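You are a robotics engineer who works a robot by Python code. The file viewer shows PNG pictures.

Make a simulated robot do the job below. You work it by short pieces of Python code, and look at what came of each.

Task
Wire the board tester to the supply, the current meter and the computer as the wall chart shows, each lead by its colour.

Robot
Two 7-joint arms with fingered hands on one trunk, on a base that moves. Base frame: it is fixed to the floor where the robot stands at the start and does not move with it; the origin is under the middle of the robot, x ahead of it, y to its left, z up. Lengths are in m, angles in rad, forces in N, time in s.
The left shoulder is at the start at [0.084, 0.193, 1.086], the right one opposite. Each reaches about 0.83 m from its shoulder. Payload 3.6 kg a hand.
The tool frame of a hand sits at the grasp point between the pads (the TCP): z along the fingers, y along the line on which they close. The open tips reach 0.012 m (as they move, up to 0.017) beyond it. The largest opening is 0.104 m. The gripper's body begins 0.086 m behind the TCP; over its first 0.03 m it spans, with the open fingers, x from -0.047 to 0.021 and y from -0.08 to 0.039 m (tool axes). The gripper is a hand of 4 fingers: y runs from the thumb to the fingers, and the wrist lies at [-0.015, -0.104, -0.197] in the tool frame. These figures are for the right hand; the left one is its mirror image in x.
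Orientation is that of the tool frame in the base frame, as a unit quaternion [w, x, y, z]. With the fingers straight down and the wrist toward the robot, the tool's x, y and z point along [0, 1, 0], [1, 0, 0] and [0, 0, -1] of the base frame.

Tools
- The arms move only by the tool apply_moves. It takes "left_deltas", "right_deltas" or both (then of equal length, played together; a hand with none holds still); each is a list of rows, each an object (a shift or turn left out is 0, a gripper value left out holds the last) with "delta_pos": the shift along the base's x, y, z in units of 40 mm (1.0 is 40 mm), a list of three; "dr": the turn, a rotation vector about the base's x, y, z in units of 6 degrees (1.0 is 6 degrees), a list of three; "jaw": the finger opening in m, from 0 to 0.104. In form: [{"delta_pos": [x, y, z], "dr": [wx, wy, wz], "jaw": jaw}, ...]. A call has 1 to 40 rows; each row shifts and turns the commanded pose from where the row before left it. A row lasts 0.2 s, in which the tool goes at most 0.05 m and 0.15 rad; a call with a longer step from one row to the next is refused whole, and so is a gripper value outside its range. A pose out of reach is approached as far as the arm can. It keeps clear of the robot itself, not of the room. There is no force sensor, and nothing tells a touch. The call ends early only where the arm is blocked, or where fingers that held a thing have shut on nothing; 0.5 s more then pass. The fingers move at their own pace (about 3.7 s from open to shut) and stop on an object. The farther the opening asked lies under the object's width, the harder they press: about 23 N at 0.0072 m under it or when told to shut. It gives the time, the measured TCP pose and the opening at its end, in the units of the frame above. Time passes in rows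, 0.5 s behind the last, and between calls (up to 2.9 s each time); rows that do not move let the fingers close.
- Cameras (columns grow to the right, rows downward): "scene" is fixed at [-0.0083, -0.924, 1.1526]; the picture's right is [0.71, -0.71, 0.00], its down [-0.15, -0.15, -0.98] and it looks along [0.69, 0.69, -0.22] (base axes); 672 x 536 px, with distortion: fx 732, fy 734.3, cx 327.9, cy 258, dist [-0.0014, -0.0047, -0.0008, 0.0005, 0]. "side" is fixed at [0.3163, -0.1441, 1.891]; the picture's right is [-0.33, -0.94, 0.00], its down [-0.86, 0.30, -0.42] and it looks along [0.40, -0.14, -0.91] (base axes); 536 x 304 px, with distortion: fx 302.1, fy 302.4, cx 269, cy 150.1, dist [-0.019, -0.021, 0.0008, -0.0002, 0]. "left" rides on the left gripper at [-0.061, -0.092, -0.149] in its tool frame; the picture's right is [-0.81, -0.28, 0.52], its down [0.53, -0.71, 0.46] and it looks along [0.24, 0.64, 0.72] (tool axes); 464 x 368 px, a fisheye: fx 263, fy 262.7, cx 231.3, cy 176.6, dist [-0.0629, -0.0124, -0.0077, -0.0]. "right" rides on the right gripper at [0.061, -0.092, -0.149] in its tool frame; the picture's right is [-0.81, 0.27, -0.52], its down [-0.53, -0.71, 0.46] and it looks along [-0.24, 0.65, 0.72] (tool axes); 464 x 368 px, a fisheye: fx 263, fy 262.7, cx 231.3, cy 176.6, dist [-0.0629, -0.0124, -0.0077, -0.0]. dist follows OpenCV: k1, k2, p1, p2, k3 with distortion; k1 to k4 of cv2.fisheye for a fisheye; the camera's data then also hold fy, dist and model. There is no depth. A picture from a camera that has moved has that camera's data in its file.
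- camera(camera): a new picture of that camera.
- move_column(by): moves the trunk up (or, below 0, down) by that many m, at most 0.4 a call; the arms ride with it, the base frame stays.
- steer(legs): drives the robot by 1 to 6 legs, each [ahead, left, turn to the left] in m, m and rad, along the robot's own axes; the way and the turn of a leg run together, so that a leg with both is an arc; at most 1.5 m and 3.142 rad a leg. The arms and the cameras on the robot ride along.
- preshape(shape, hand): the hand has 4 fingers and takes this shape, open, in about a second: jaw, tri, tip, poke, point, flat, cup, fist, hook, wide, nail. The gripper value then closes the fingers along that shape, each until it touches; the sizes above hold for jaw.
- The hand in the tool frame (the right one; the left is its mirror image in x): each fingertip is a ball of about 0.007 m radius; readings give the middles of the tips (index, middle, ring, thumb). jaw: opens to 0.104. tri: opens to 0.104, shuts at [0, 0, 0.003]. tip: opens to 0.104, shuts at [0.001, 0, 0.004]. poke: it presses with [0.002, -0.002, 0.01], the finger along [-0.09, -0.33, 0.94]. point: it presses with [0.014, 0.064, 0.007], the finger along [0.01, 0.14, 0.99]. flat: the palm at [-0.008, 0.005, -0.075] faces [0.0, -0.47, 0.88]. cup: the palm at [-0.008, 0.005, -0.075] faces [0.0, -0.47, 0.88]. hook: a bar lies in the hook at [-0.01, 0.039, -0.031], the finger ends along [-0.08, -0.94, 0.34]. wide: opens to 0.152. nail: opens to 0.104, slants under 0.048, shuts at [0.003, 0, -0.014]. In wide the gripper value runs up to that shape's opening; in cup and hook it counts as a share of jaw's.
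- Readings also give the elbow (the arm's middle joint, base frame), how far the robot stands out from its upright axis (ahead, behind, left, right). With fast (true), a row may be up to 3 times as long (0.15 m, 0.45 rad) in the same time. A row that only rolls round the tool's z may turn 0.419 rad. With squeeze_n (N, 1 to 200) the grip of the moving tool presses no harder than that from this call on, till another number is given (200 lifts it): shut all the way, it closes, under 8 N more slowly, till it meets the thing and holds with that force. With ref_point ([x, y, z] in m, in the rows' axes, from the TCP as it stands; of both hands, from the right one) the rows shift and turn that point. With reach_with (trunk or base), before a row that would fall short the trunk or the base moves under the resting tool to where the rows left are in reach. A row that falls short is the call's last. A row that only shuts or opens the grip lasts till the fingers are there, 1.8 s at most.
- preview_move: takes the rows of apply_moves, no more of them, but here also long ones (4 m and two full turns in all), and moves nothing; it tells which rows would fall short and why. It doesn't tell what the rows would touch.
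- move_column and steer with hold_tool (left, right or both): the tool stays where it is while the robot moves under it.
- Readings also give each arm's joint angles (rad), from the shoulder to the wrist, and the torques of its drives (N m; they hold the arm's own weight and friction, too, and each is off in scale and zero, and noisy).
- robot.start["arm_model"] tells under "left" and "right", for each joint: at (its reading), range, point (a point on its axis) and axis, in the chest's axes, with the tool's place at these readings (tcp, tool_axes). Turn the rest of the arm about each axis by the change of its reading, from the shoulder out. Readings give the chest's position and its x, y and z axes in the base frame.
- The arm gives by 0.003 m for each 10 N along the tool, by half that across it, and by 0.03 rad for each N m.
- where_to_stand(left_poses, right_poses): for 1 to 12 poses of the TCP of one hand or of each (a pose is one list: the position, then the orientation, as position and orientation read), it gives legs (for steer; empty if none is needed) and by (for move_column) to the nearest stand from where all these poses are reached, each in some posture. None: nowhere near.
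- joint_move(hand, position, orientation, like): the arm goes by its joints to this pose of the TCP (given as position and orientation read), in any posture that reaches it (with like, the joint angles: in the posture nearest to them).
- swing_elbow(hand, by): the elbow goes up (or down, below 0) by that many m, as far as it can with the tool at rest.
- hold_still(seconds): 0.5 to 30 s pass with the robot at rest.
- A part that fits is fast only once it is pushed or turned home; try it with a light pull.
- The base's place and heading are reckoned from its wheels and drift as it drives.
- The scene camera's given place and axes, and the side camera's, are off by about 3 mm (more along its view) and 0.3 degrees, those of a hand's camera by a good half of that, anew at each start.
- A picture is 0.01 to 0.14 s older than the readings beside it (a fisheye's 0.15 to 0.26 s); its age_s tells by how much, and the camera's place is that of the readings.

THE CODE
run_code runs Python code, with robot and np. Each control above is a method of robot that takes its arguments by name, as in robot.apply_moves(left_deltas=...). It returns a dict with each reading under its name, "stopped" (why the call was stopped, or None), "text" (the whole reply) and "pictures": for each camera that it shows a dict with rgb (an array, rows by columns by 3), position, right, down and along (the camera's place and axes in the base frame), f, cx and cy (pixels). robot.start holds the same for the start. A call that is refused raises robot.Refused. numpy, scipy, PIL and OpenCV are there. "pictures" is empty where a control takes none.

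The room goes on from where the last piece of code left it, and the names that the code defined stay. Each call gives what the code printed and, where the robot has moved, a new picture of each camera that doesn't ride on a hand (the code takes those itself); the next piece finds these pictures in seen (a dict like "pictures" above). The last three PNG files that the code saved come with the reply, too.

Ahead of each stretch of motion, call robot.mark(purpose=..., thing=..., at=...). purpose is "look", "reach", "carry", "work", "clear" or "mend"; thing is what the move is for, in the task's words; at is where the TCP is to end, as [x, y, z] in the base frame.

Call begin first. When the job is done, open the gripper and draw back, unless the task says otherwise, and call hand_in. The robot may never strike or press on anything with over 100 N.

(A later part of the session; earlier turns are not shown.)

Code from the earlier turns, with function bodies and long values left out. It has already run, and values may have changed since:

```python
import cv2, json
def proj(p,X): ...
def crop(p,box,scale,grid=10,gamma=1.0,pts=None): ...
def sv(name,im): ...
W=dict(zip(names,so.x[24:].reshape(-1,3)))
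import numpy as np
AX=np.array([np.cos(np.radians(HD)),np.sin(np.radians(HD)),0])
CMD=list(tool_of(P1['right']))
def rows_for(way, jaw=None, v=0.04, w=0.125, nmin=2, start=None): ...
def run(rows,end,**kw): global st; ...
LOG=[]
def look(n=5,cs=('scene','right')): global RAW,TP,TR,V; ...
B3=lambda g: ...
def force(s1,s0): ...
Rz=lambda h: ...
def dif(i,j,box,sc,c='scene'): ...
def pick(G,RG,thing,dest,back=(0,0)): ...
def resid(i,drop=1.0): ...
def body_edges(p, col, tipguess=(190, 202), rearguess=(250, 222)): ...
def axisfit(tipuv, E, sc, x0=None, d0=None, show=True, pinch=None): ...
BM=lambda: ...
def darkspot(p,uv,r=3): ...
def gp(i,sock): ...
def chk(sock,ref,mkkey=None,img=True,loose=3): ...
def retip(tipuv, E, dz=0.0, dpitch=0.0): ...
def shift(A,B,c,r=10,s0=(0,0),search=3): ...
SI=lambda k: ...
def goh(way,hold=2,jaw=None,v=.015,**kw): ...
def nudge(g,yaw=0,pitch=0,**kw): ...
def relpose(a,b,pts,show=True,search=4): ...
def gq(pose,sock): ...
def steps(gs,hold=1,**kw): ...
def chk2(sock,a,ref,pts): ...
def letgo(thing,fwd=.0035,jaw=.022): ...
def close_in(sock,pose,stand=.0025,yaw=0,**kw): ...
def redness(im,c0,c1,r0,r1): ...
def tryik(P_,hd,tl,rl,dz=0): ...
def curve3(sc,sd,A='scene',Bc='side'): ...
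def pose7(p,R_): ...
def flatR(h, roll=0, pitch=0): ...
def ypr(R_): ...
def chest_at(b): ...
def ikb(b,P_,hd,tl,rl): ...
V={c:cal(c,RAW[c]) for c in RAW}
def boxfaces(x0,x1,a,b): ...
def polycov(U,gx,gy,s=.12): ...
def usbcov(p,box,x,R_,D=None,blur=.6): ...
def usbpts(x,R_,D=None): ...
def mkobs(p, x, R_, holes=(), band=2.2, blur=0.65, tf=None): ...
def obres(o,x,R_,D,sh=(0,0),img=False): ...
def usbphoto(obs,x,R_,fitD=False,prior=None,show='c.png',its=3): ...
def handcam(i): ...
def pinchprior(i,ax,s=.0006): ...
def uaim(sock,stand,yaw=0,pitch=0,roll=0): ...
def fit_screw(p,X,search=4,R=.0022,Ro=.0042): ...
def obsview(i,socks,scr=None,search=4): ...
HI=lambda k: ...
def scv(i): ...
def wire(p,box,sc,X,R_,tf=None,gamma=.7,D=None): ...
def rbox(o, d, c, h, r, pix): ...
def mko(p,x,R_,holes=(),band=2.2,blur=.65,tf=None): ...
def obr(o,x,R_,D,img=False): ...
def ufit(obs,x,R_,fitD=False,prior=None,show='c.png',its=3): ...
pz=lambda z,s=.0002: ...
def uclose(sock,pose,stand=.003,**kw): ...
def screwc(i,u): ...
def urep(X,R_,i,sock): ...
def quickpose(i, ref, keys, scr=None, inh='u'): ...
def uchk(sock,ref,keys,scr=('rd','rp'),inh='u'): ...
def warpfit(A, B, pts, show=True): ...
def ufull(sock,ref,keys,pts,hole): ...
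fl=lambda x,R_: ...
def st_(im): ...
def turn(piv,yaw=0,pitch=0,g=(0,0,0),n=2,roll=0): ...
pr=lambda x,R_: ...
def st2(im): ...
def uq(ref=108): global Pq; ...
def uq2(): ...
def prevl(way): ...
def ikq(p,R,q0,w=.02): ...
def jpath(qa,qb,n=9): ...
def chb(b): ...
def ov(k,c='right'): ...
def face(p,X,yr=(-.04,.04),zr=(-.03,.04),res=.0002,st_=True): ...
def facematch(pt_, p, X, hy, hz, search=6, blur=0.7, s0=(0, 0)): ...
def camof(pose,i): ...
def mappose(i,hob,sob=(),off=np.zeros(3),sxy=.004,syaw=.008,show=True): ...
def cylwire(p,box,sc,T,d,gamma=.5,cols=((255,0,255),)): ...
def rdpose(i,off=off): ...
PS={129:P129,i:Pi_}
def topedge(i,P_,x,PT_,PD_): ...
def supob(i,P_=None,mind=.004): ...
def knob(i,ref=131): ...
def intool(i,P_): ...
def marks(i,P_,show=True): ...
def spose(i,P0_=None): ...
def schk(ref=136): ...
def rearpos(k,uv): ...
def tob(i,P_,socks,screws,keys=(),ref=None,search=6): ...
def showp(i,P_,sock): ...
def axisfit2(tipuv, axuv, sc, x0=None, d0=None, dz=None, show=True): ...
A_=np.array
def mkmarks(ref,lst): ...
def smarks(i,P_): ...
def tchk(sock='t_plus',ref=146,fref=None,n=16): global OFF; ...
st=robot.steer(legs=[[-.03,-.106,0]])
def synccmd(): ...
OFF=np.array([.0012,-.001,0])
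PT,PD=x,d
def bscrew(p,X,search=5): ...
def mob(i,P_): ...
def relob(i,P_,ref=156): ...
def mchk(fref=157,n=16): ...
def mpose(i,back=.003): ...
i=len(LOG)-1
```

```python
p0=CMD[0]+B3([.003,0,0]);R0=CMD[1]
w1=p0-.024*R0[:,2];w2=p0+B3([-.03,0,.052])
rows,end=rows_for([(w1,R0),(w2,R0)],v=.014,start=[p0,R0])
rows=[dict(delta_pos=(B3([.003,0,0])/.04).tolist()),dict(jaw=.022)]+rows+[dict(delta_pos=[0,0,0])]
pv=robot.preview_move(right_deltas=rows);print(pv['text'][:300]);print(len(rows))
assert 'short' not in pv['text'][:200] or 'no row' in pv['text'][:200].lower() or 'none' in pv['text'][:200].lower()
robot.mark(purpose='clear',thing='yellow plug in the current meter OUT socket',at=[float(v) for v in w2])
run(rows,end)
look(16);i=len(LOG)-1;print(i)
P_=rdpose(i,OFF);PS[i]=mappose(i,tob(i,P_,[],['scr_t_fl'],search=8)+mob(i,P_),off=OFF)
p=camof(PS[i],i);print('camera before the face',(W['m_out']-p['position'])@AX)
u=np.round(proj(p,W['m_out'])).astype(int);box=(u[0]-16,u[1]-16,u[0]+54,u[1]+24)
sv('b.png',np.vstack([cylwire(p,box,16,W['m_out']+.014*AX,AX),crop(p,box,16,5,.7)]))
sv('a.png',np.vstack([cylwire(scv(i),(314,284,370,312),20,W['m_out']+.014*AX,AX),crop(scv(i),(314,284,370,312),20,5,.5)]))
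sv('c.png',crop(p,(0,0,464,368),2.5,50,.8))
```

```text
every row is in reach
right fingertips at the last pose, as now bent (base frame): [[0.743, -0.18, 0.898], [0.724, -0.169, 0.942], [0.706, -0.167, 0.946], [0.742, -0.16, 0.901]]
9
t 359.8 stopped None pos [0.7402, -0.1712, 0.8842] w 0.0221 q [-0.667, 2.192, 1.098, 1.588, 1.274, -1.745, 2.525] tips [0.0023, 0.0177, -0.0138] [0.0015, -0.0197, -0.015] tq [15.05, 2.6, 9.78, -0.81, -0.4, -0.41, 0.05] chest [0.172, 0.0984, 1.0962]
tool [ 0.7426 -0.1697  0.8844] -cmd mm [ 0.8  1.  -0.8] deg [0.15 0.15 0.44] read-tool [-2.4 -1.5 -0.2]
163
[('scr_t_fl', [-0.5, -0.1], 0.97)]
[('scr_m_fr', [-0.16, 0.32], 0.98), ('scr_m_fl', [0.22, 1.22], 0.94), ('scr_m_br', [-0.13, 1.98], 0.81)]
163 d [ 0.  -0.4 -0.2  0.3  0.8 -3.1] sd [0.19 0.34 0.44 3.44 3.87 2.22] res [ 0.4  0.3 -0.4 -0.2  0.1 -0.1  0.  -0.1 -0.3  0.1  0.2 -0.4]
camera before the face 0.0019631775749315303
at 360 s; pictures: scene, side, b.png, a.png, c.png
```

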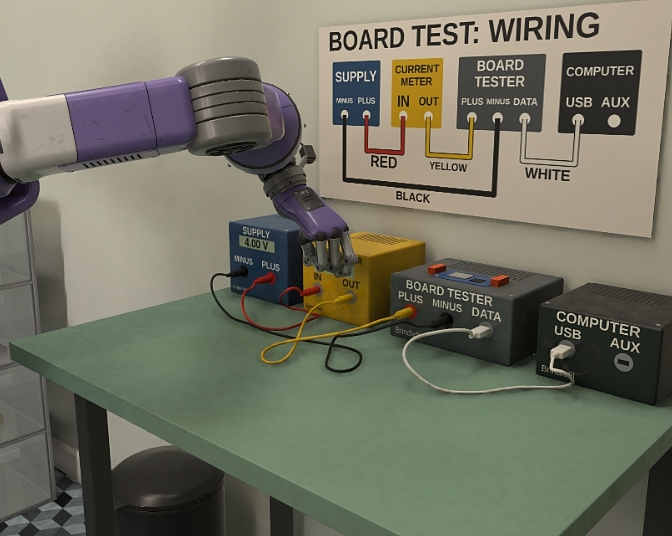

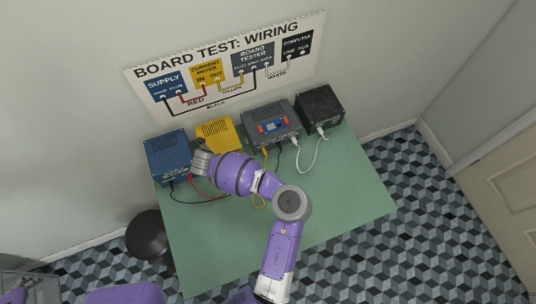

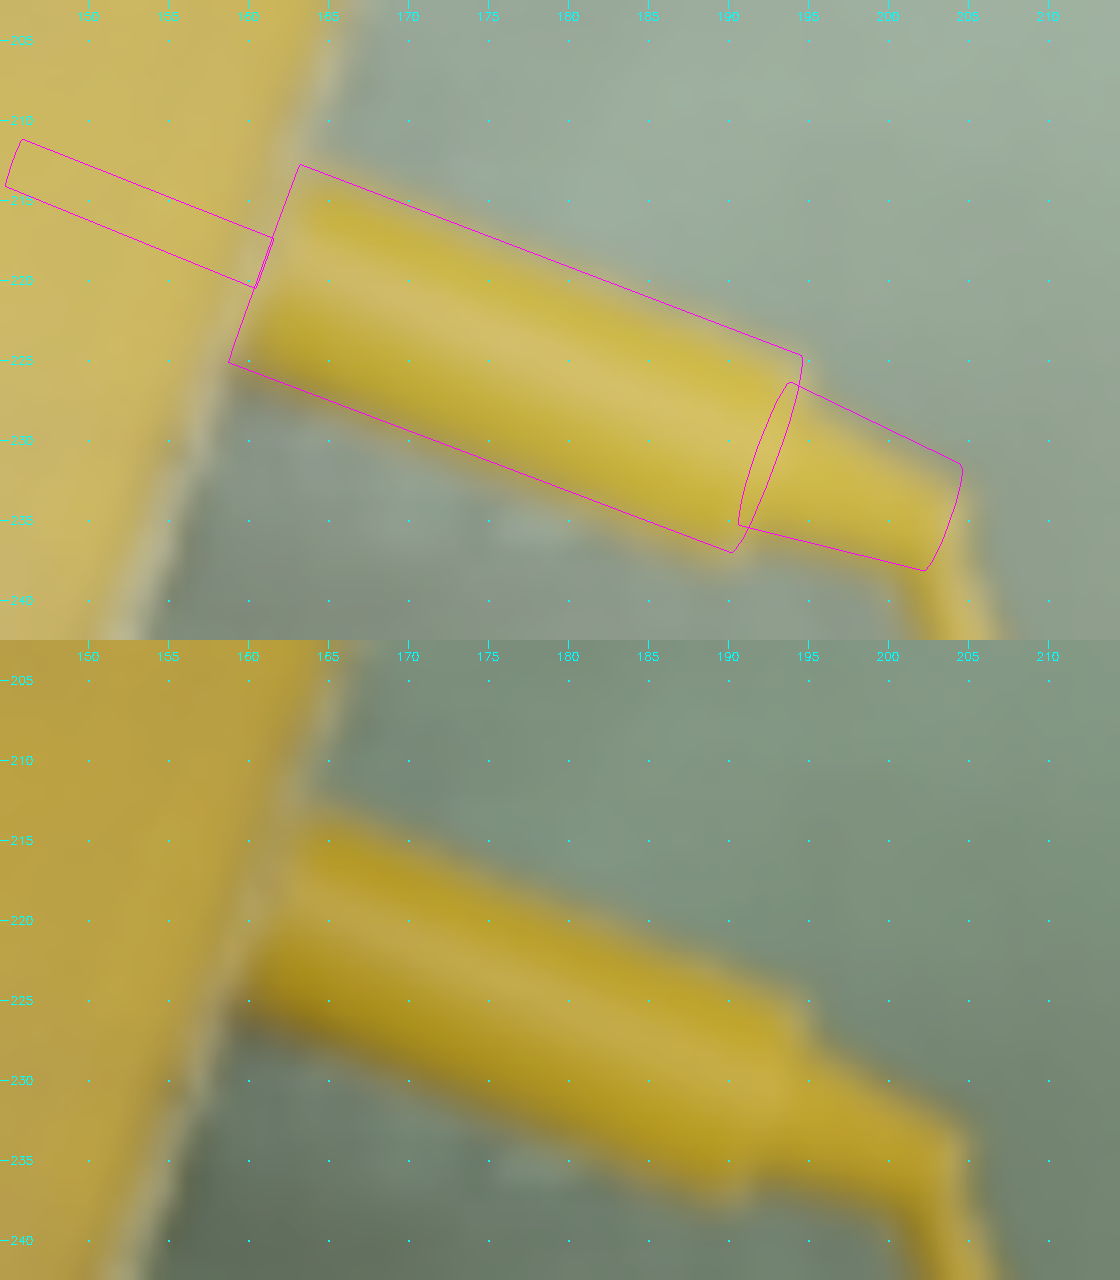

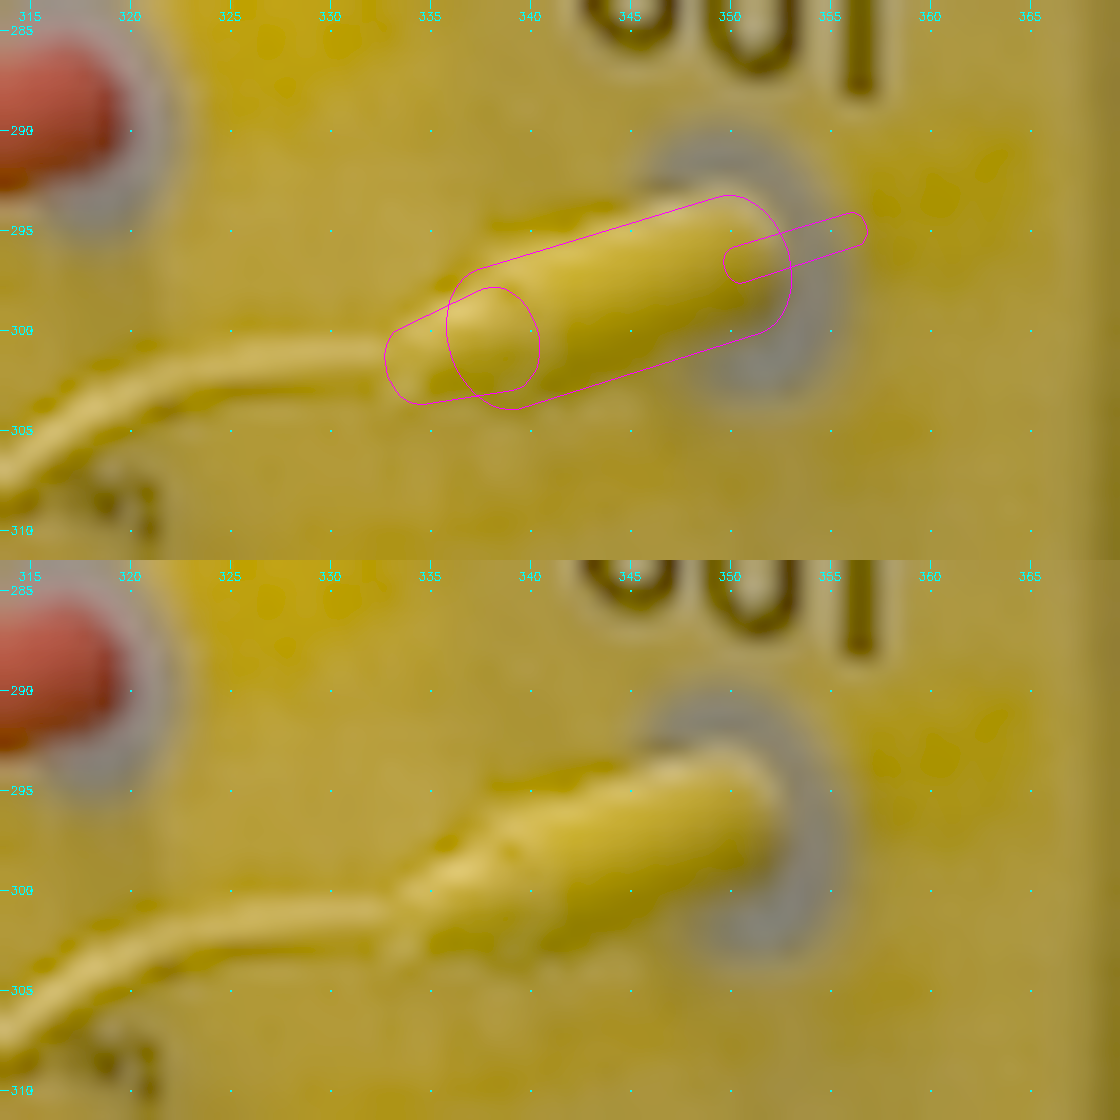

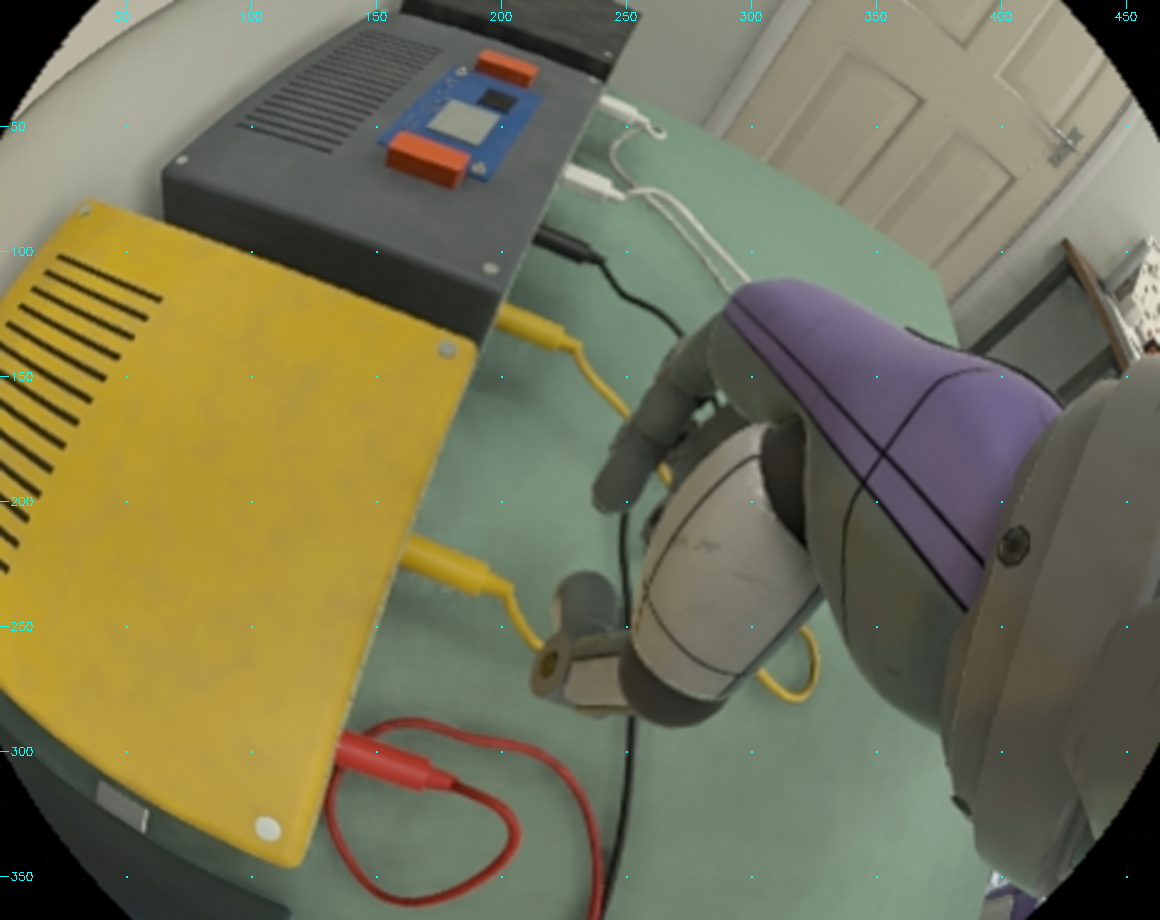

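```python
for tgt,yaw in [((.57,-.2,.98),20),((.57,-.2,.98),35),((.56,-.25,.98),20),((.58,-.2,.96),0)]:
    rows,end=rows_for([(A_(tgt),Rz(np.radians(yaw))@CMD[1])],jaw=.07,v=.035)
    pv=robot.preview_move(right_deltas=rows);print(tgt,yaw,len(rows),pv['text'][:260].replace('\n',' | '))
print(st['left_position'],[j['range'] for j in robot.start['arm_model']['right']['joints']] if 'joints' in robot.start['arm_model']['right'] else robot.start['arm_model']['right'].keys())
```

```text
(0.57, -0.2, 0.98) 20 8 every row is in reach | right fingertips at the last pose, as now bent (base frame): [[0.576, -0.217, 0.992], [0.554, -0.202, 1.026], [0.536, -0.205, 1.03], [0.564, -0.182, 0.996]]
(0.57, -0.2, 0.98) 35 8 every row is in reach | right fingertips at the last pose, as now bent (base frame): [[0.58, -0.215, 0.992], [0.555, -0.206, 1.026], [0.539, -0.213, 1.03], [0.559, -0.184, 0.996]]
(0.56, -0.25, 0.98) 20 8 every row is in reach | right fingertips at the last pose, as now bent (base frame): [[0.565, -0.267, 0.992], [0.544, -0.252, 1.026], [0.526, -0.255, 1.03], [0.554, -0.232, 0.996]]
(0.58, -0.2, 0.96) 0 7 every row is in reach | right fingertips at the last pose, as now bent (base frame): [[0.579, -0.218, 0.972], [0.564, -0.197, 1.006], [0.546, -0.193, 1.01], [0.58, -0.181, 0.976]]
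[0.4681, 0.3946, 1.0789] dict_keys(['at', 'range', 'point', 'axis', 'slides', 'tcp', 'tool_axes'])
at 360 s; pictures: scene, side
```

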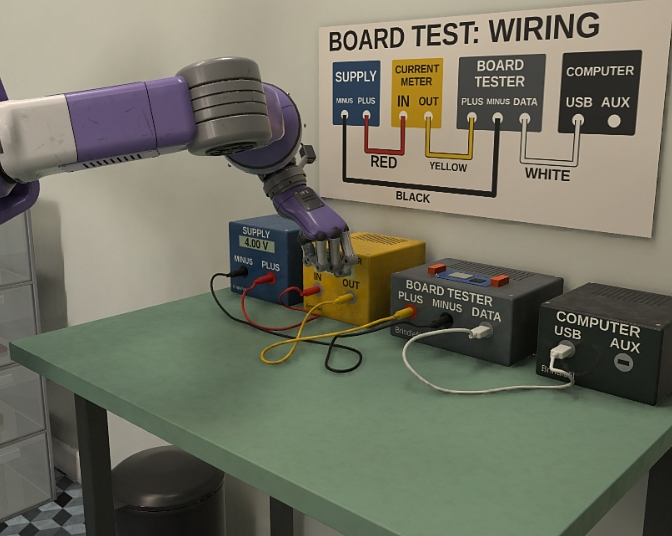

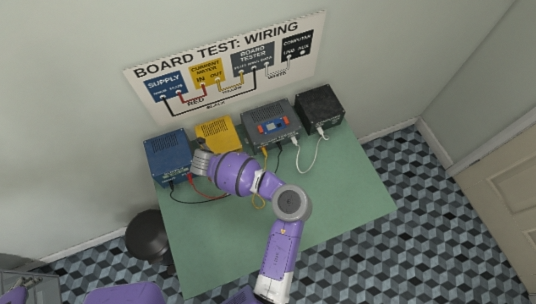

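```python
p=camof(PS[163],163);ims=[]
for k in ['m_in','t_plus','t_minus','t_data','c_usb']:
    u=np.round(proj(p,W[k])).astype(int);box=(u[0]-12,u[1]-12,u[0]+58,u[1]+24)
    ims.append(cylwire(p,box,9,W[k]+.014*AX,AX) if k not in('t_data','c_usb') else crop(p,box,9,5,.7))
ims.append(np.zeros_like(ims[0]))
sv('a.png',np.vstack([np.hstack(ims[j:j+2]) for j in (0,2,4)]))
s=scv(163);ims=[]
for k in ['s_minus','s_plus','m_in','m_out','t_plus','t_minus','t_data','c_usb']:
    u=np.round(proj(s,W[k])).astype(int);box=(u[0]-28,u[1]-12,u[0]+14,u[1]+16)
    ims.append(cylwire(s,box,11,W[k]+.014*AX,AX) if k not in('t_data','c_usb') else crop(s,box,11,5,.7))
sv('b.png',np.vstack([np.hstack(ims[j:j+2]) for j in (0,2,4,6)]))
```

```text
at 360 s; pictures: a.png, b.png
```

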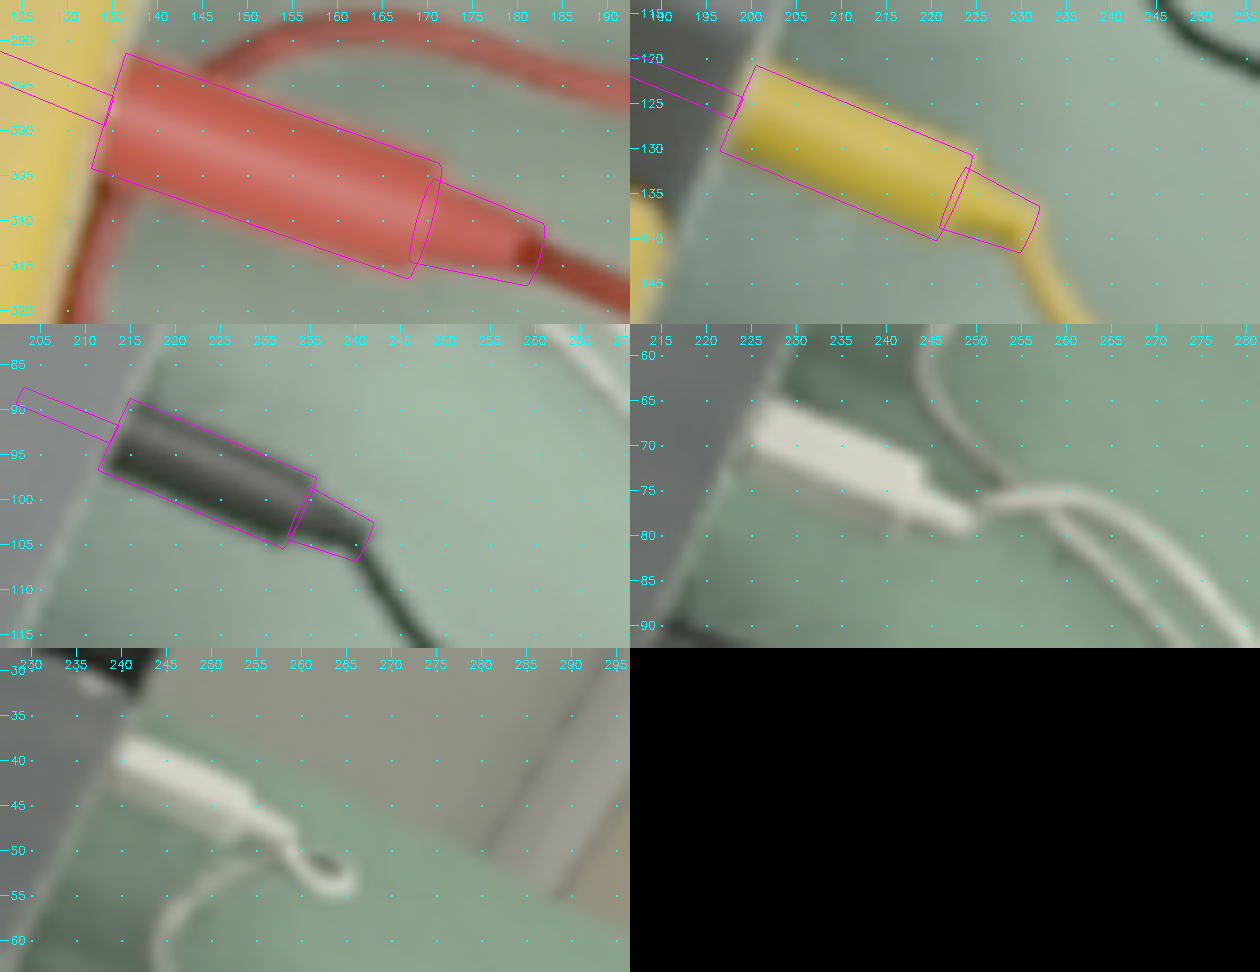

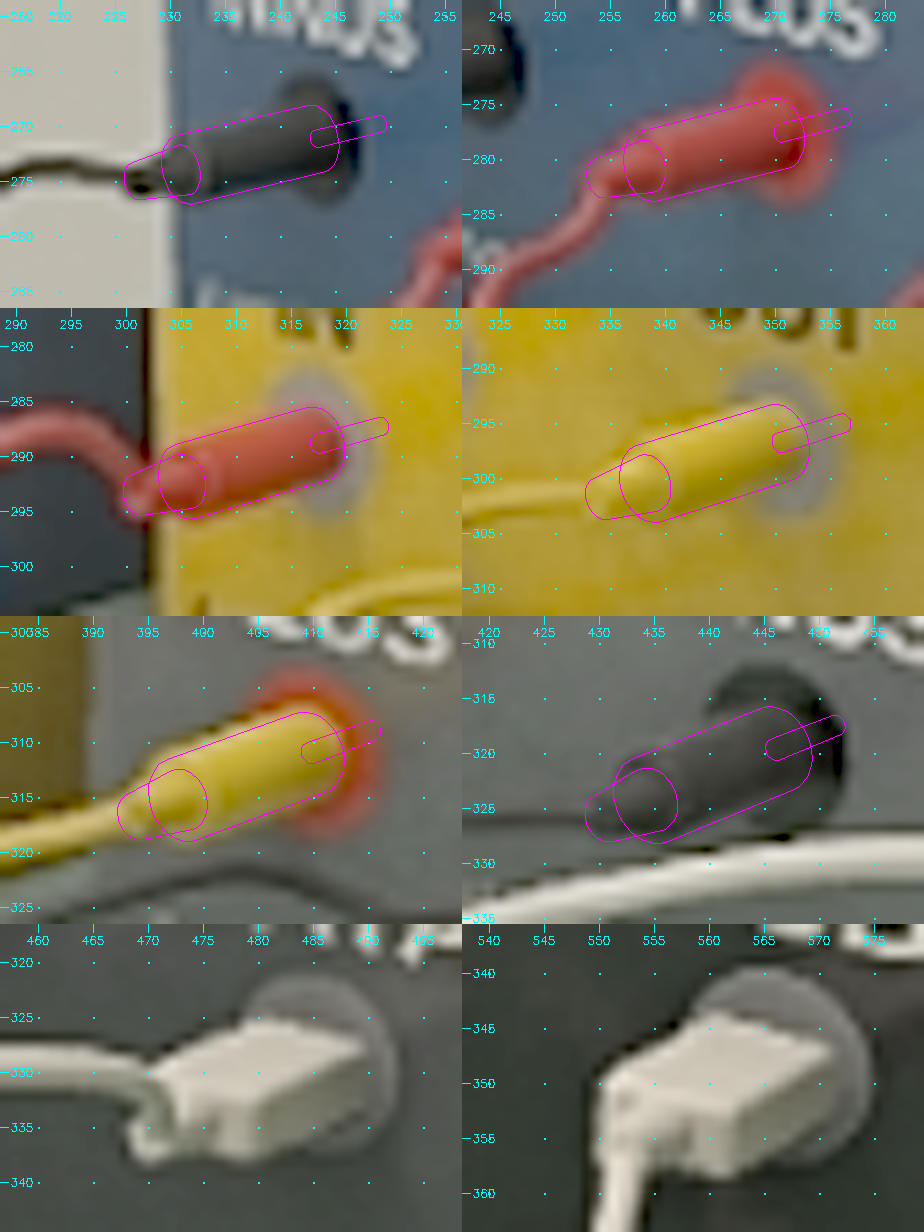

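```python
tgt=A_([.57,-.2,.98])
rows,end=rows_for([(tgt,Rz(np.radians(20))@CMD[1])],jaw=.08,v=.03)
robot.mark(purpose='clear',thing='wired board tester, supply, current meter and computer',at=tgt.tolist())
run(rows,end)
look(8,('scene','right','side'));i=len(LOG)-1;print(i,st['right_position'],st.get('right_width',None),[ (k,v) for k,v in st.items() if 'open' in k or 'width' in k or 'jaw' in k])
a=robot.start['pictures']['scene']['rgb'];b=LOG[i][1]['scene']['rgb']
f=lambda im:cv2.resize(np.clip(im,0,255).astype(np.uint8)[190:430,180:672],None,fx=2.6,fy=2.6,interpolation=cv2.INTER_CUBIC)
sv('a.png',np.vstack([f(a),f(b)]))
a=robot.start['pictures']['side']['rgb'];b=LOG[i][1]['side']['rgb']
f=lambda im:cv2.resize(np.clip(im,0,255).astype(np.uint8)[60:300,110:410],None,fx=2.4,fy=2.4,interpolation=cv2.INTER_CUBIC)
sv('b.png',np.hstack([f(a),f(b)]))
sv('c.png',crop(V['right'],(0,0,464,368),2.5,50,.8))
```

```text
t 362.1 stopped None pos [0.5669, -0.2006, 0.979] w 0.079 q [0.319, 1.698, 0.574, 2.384, 1.333, -2.014, 2.32] tips [0.0003, 0.0475, 0.0036] [-0.0005, -0.0473, 0.0035] tq [5.96, 7.98, 8.47, -1.2, -0.54, -0.18, 0.05] chest [0.1716, 0.0988, 1.0964]
tool [ 0.5691 -0.2013  0.979 ] -cmd mm [-0.9 -1.3 -1. ] deg [-0.17  0.21  0.42] read-tool [-2.2  0.7 -0. ]
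164 [0.5669, -0.2006, 0.979] None [('left_grip_width', 0.1036), ('right_grip_width', 0.079)]
at 362 s; pictures: scene, side, a.png, b.png, c.png
```

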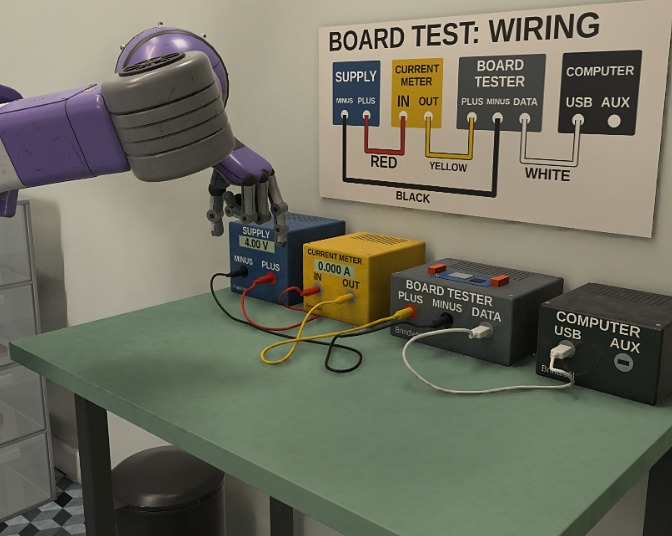

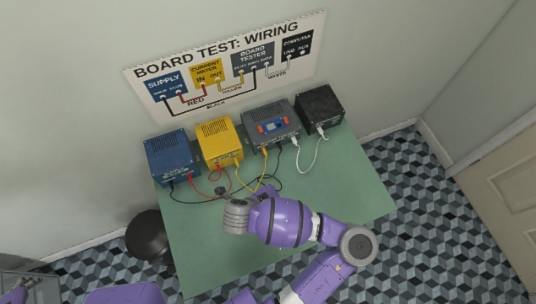

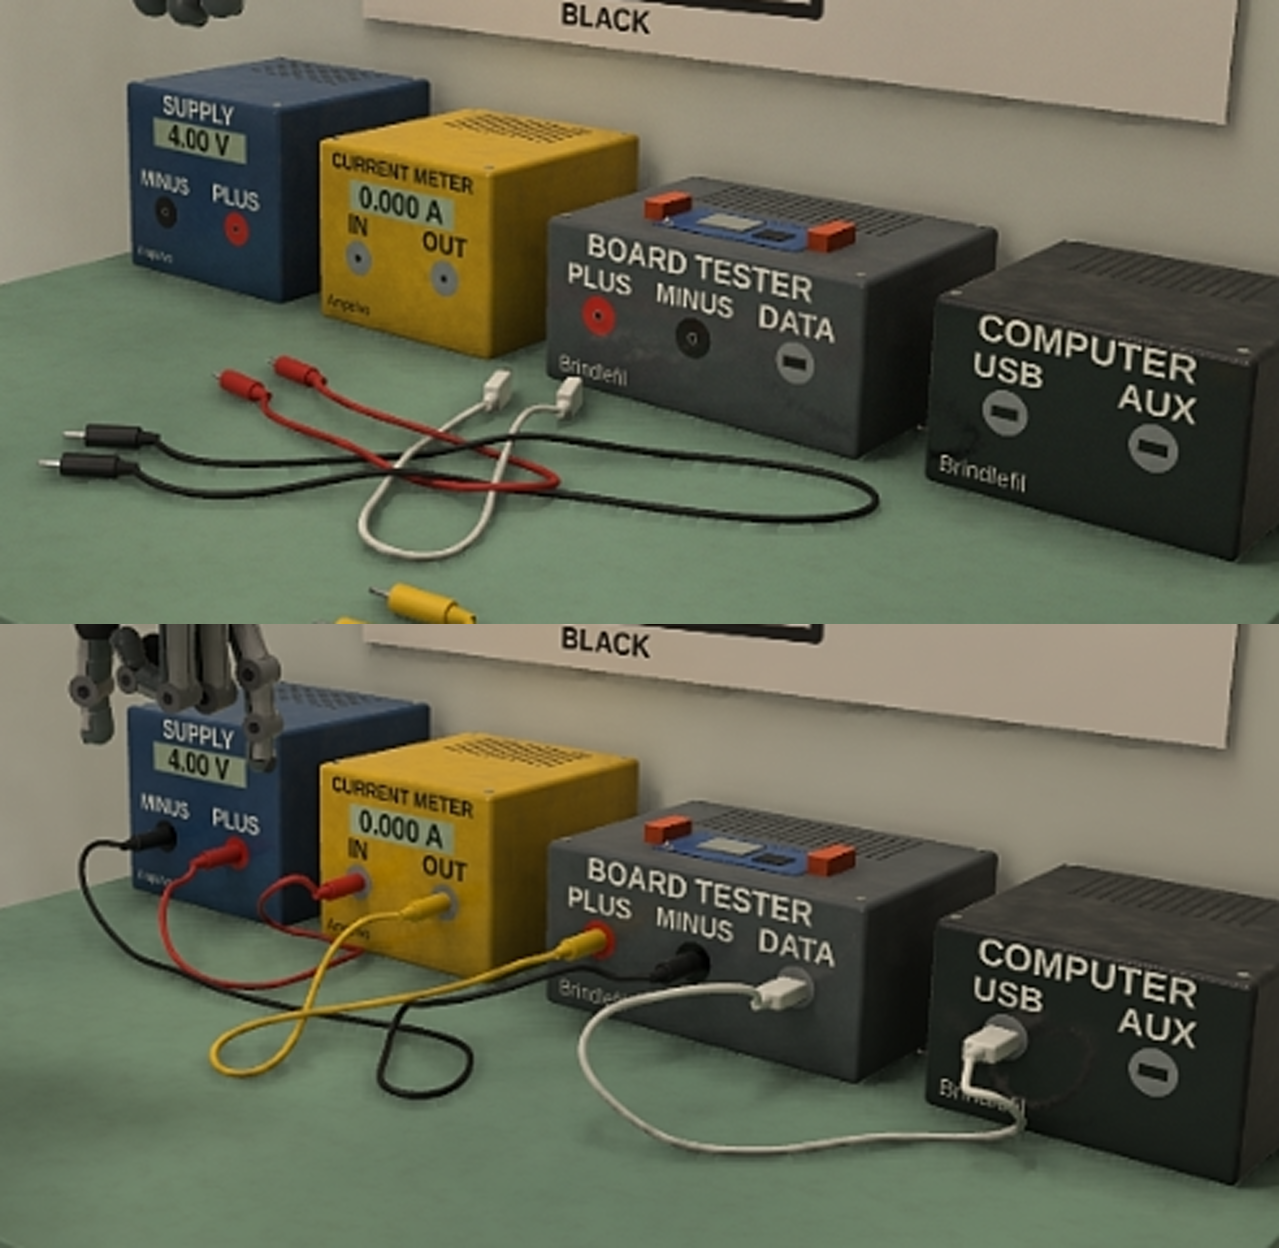

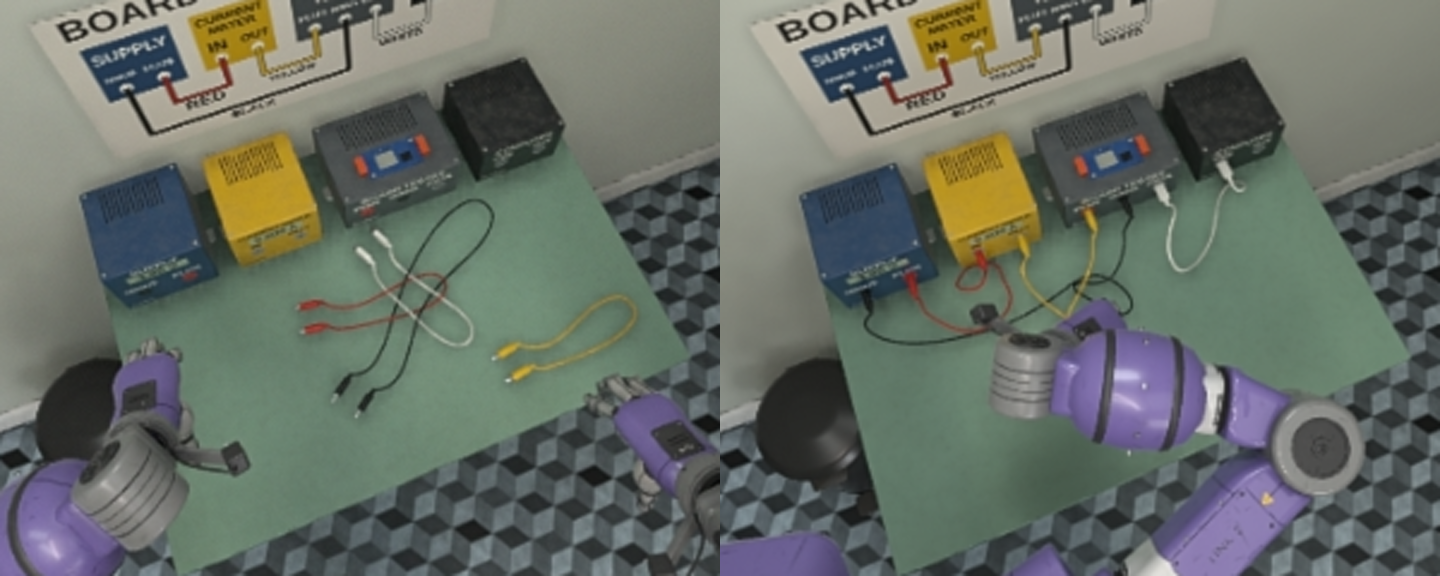

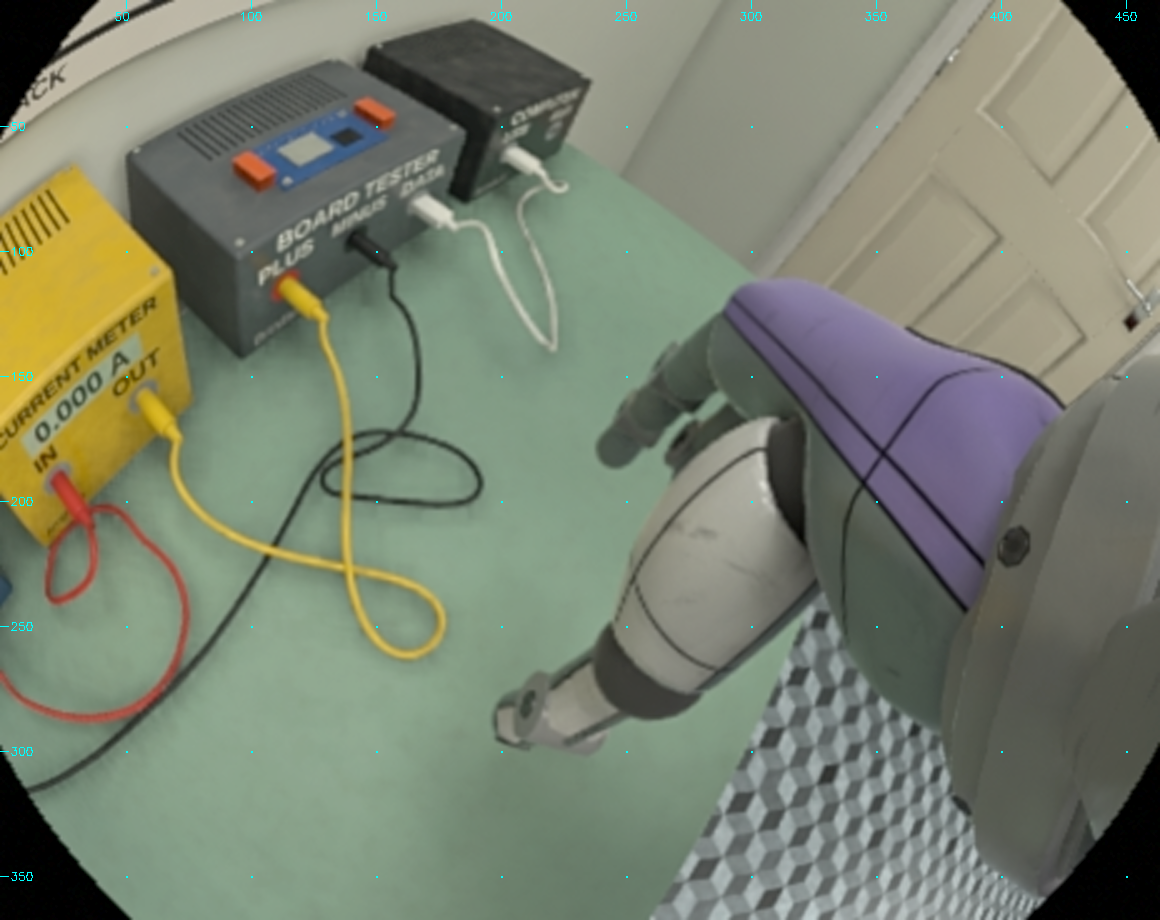

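Request:
hand_in()

```text
Handed in.
```

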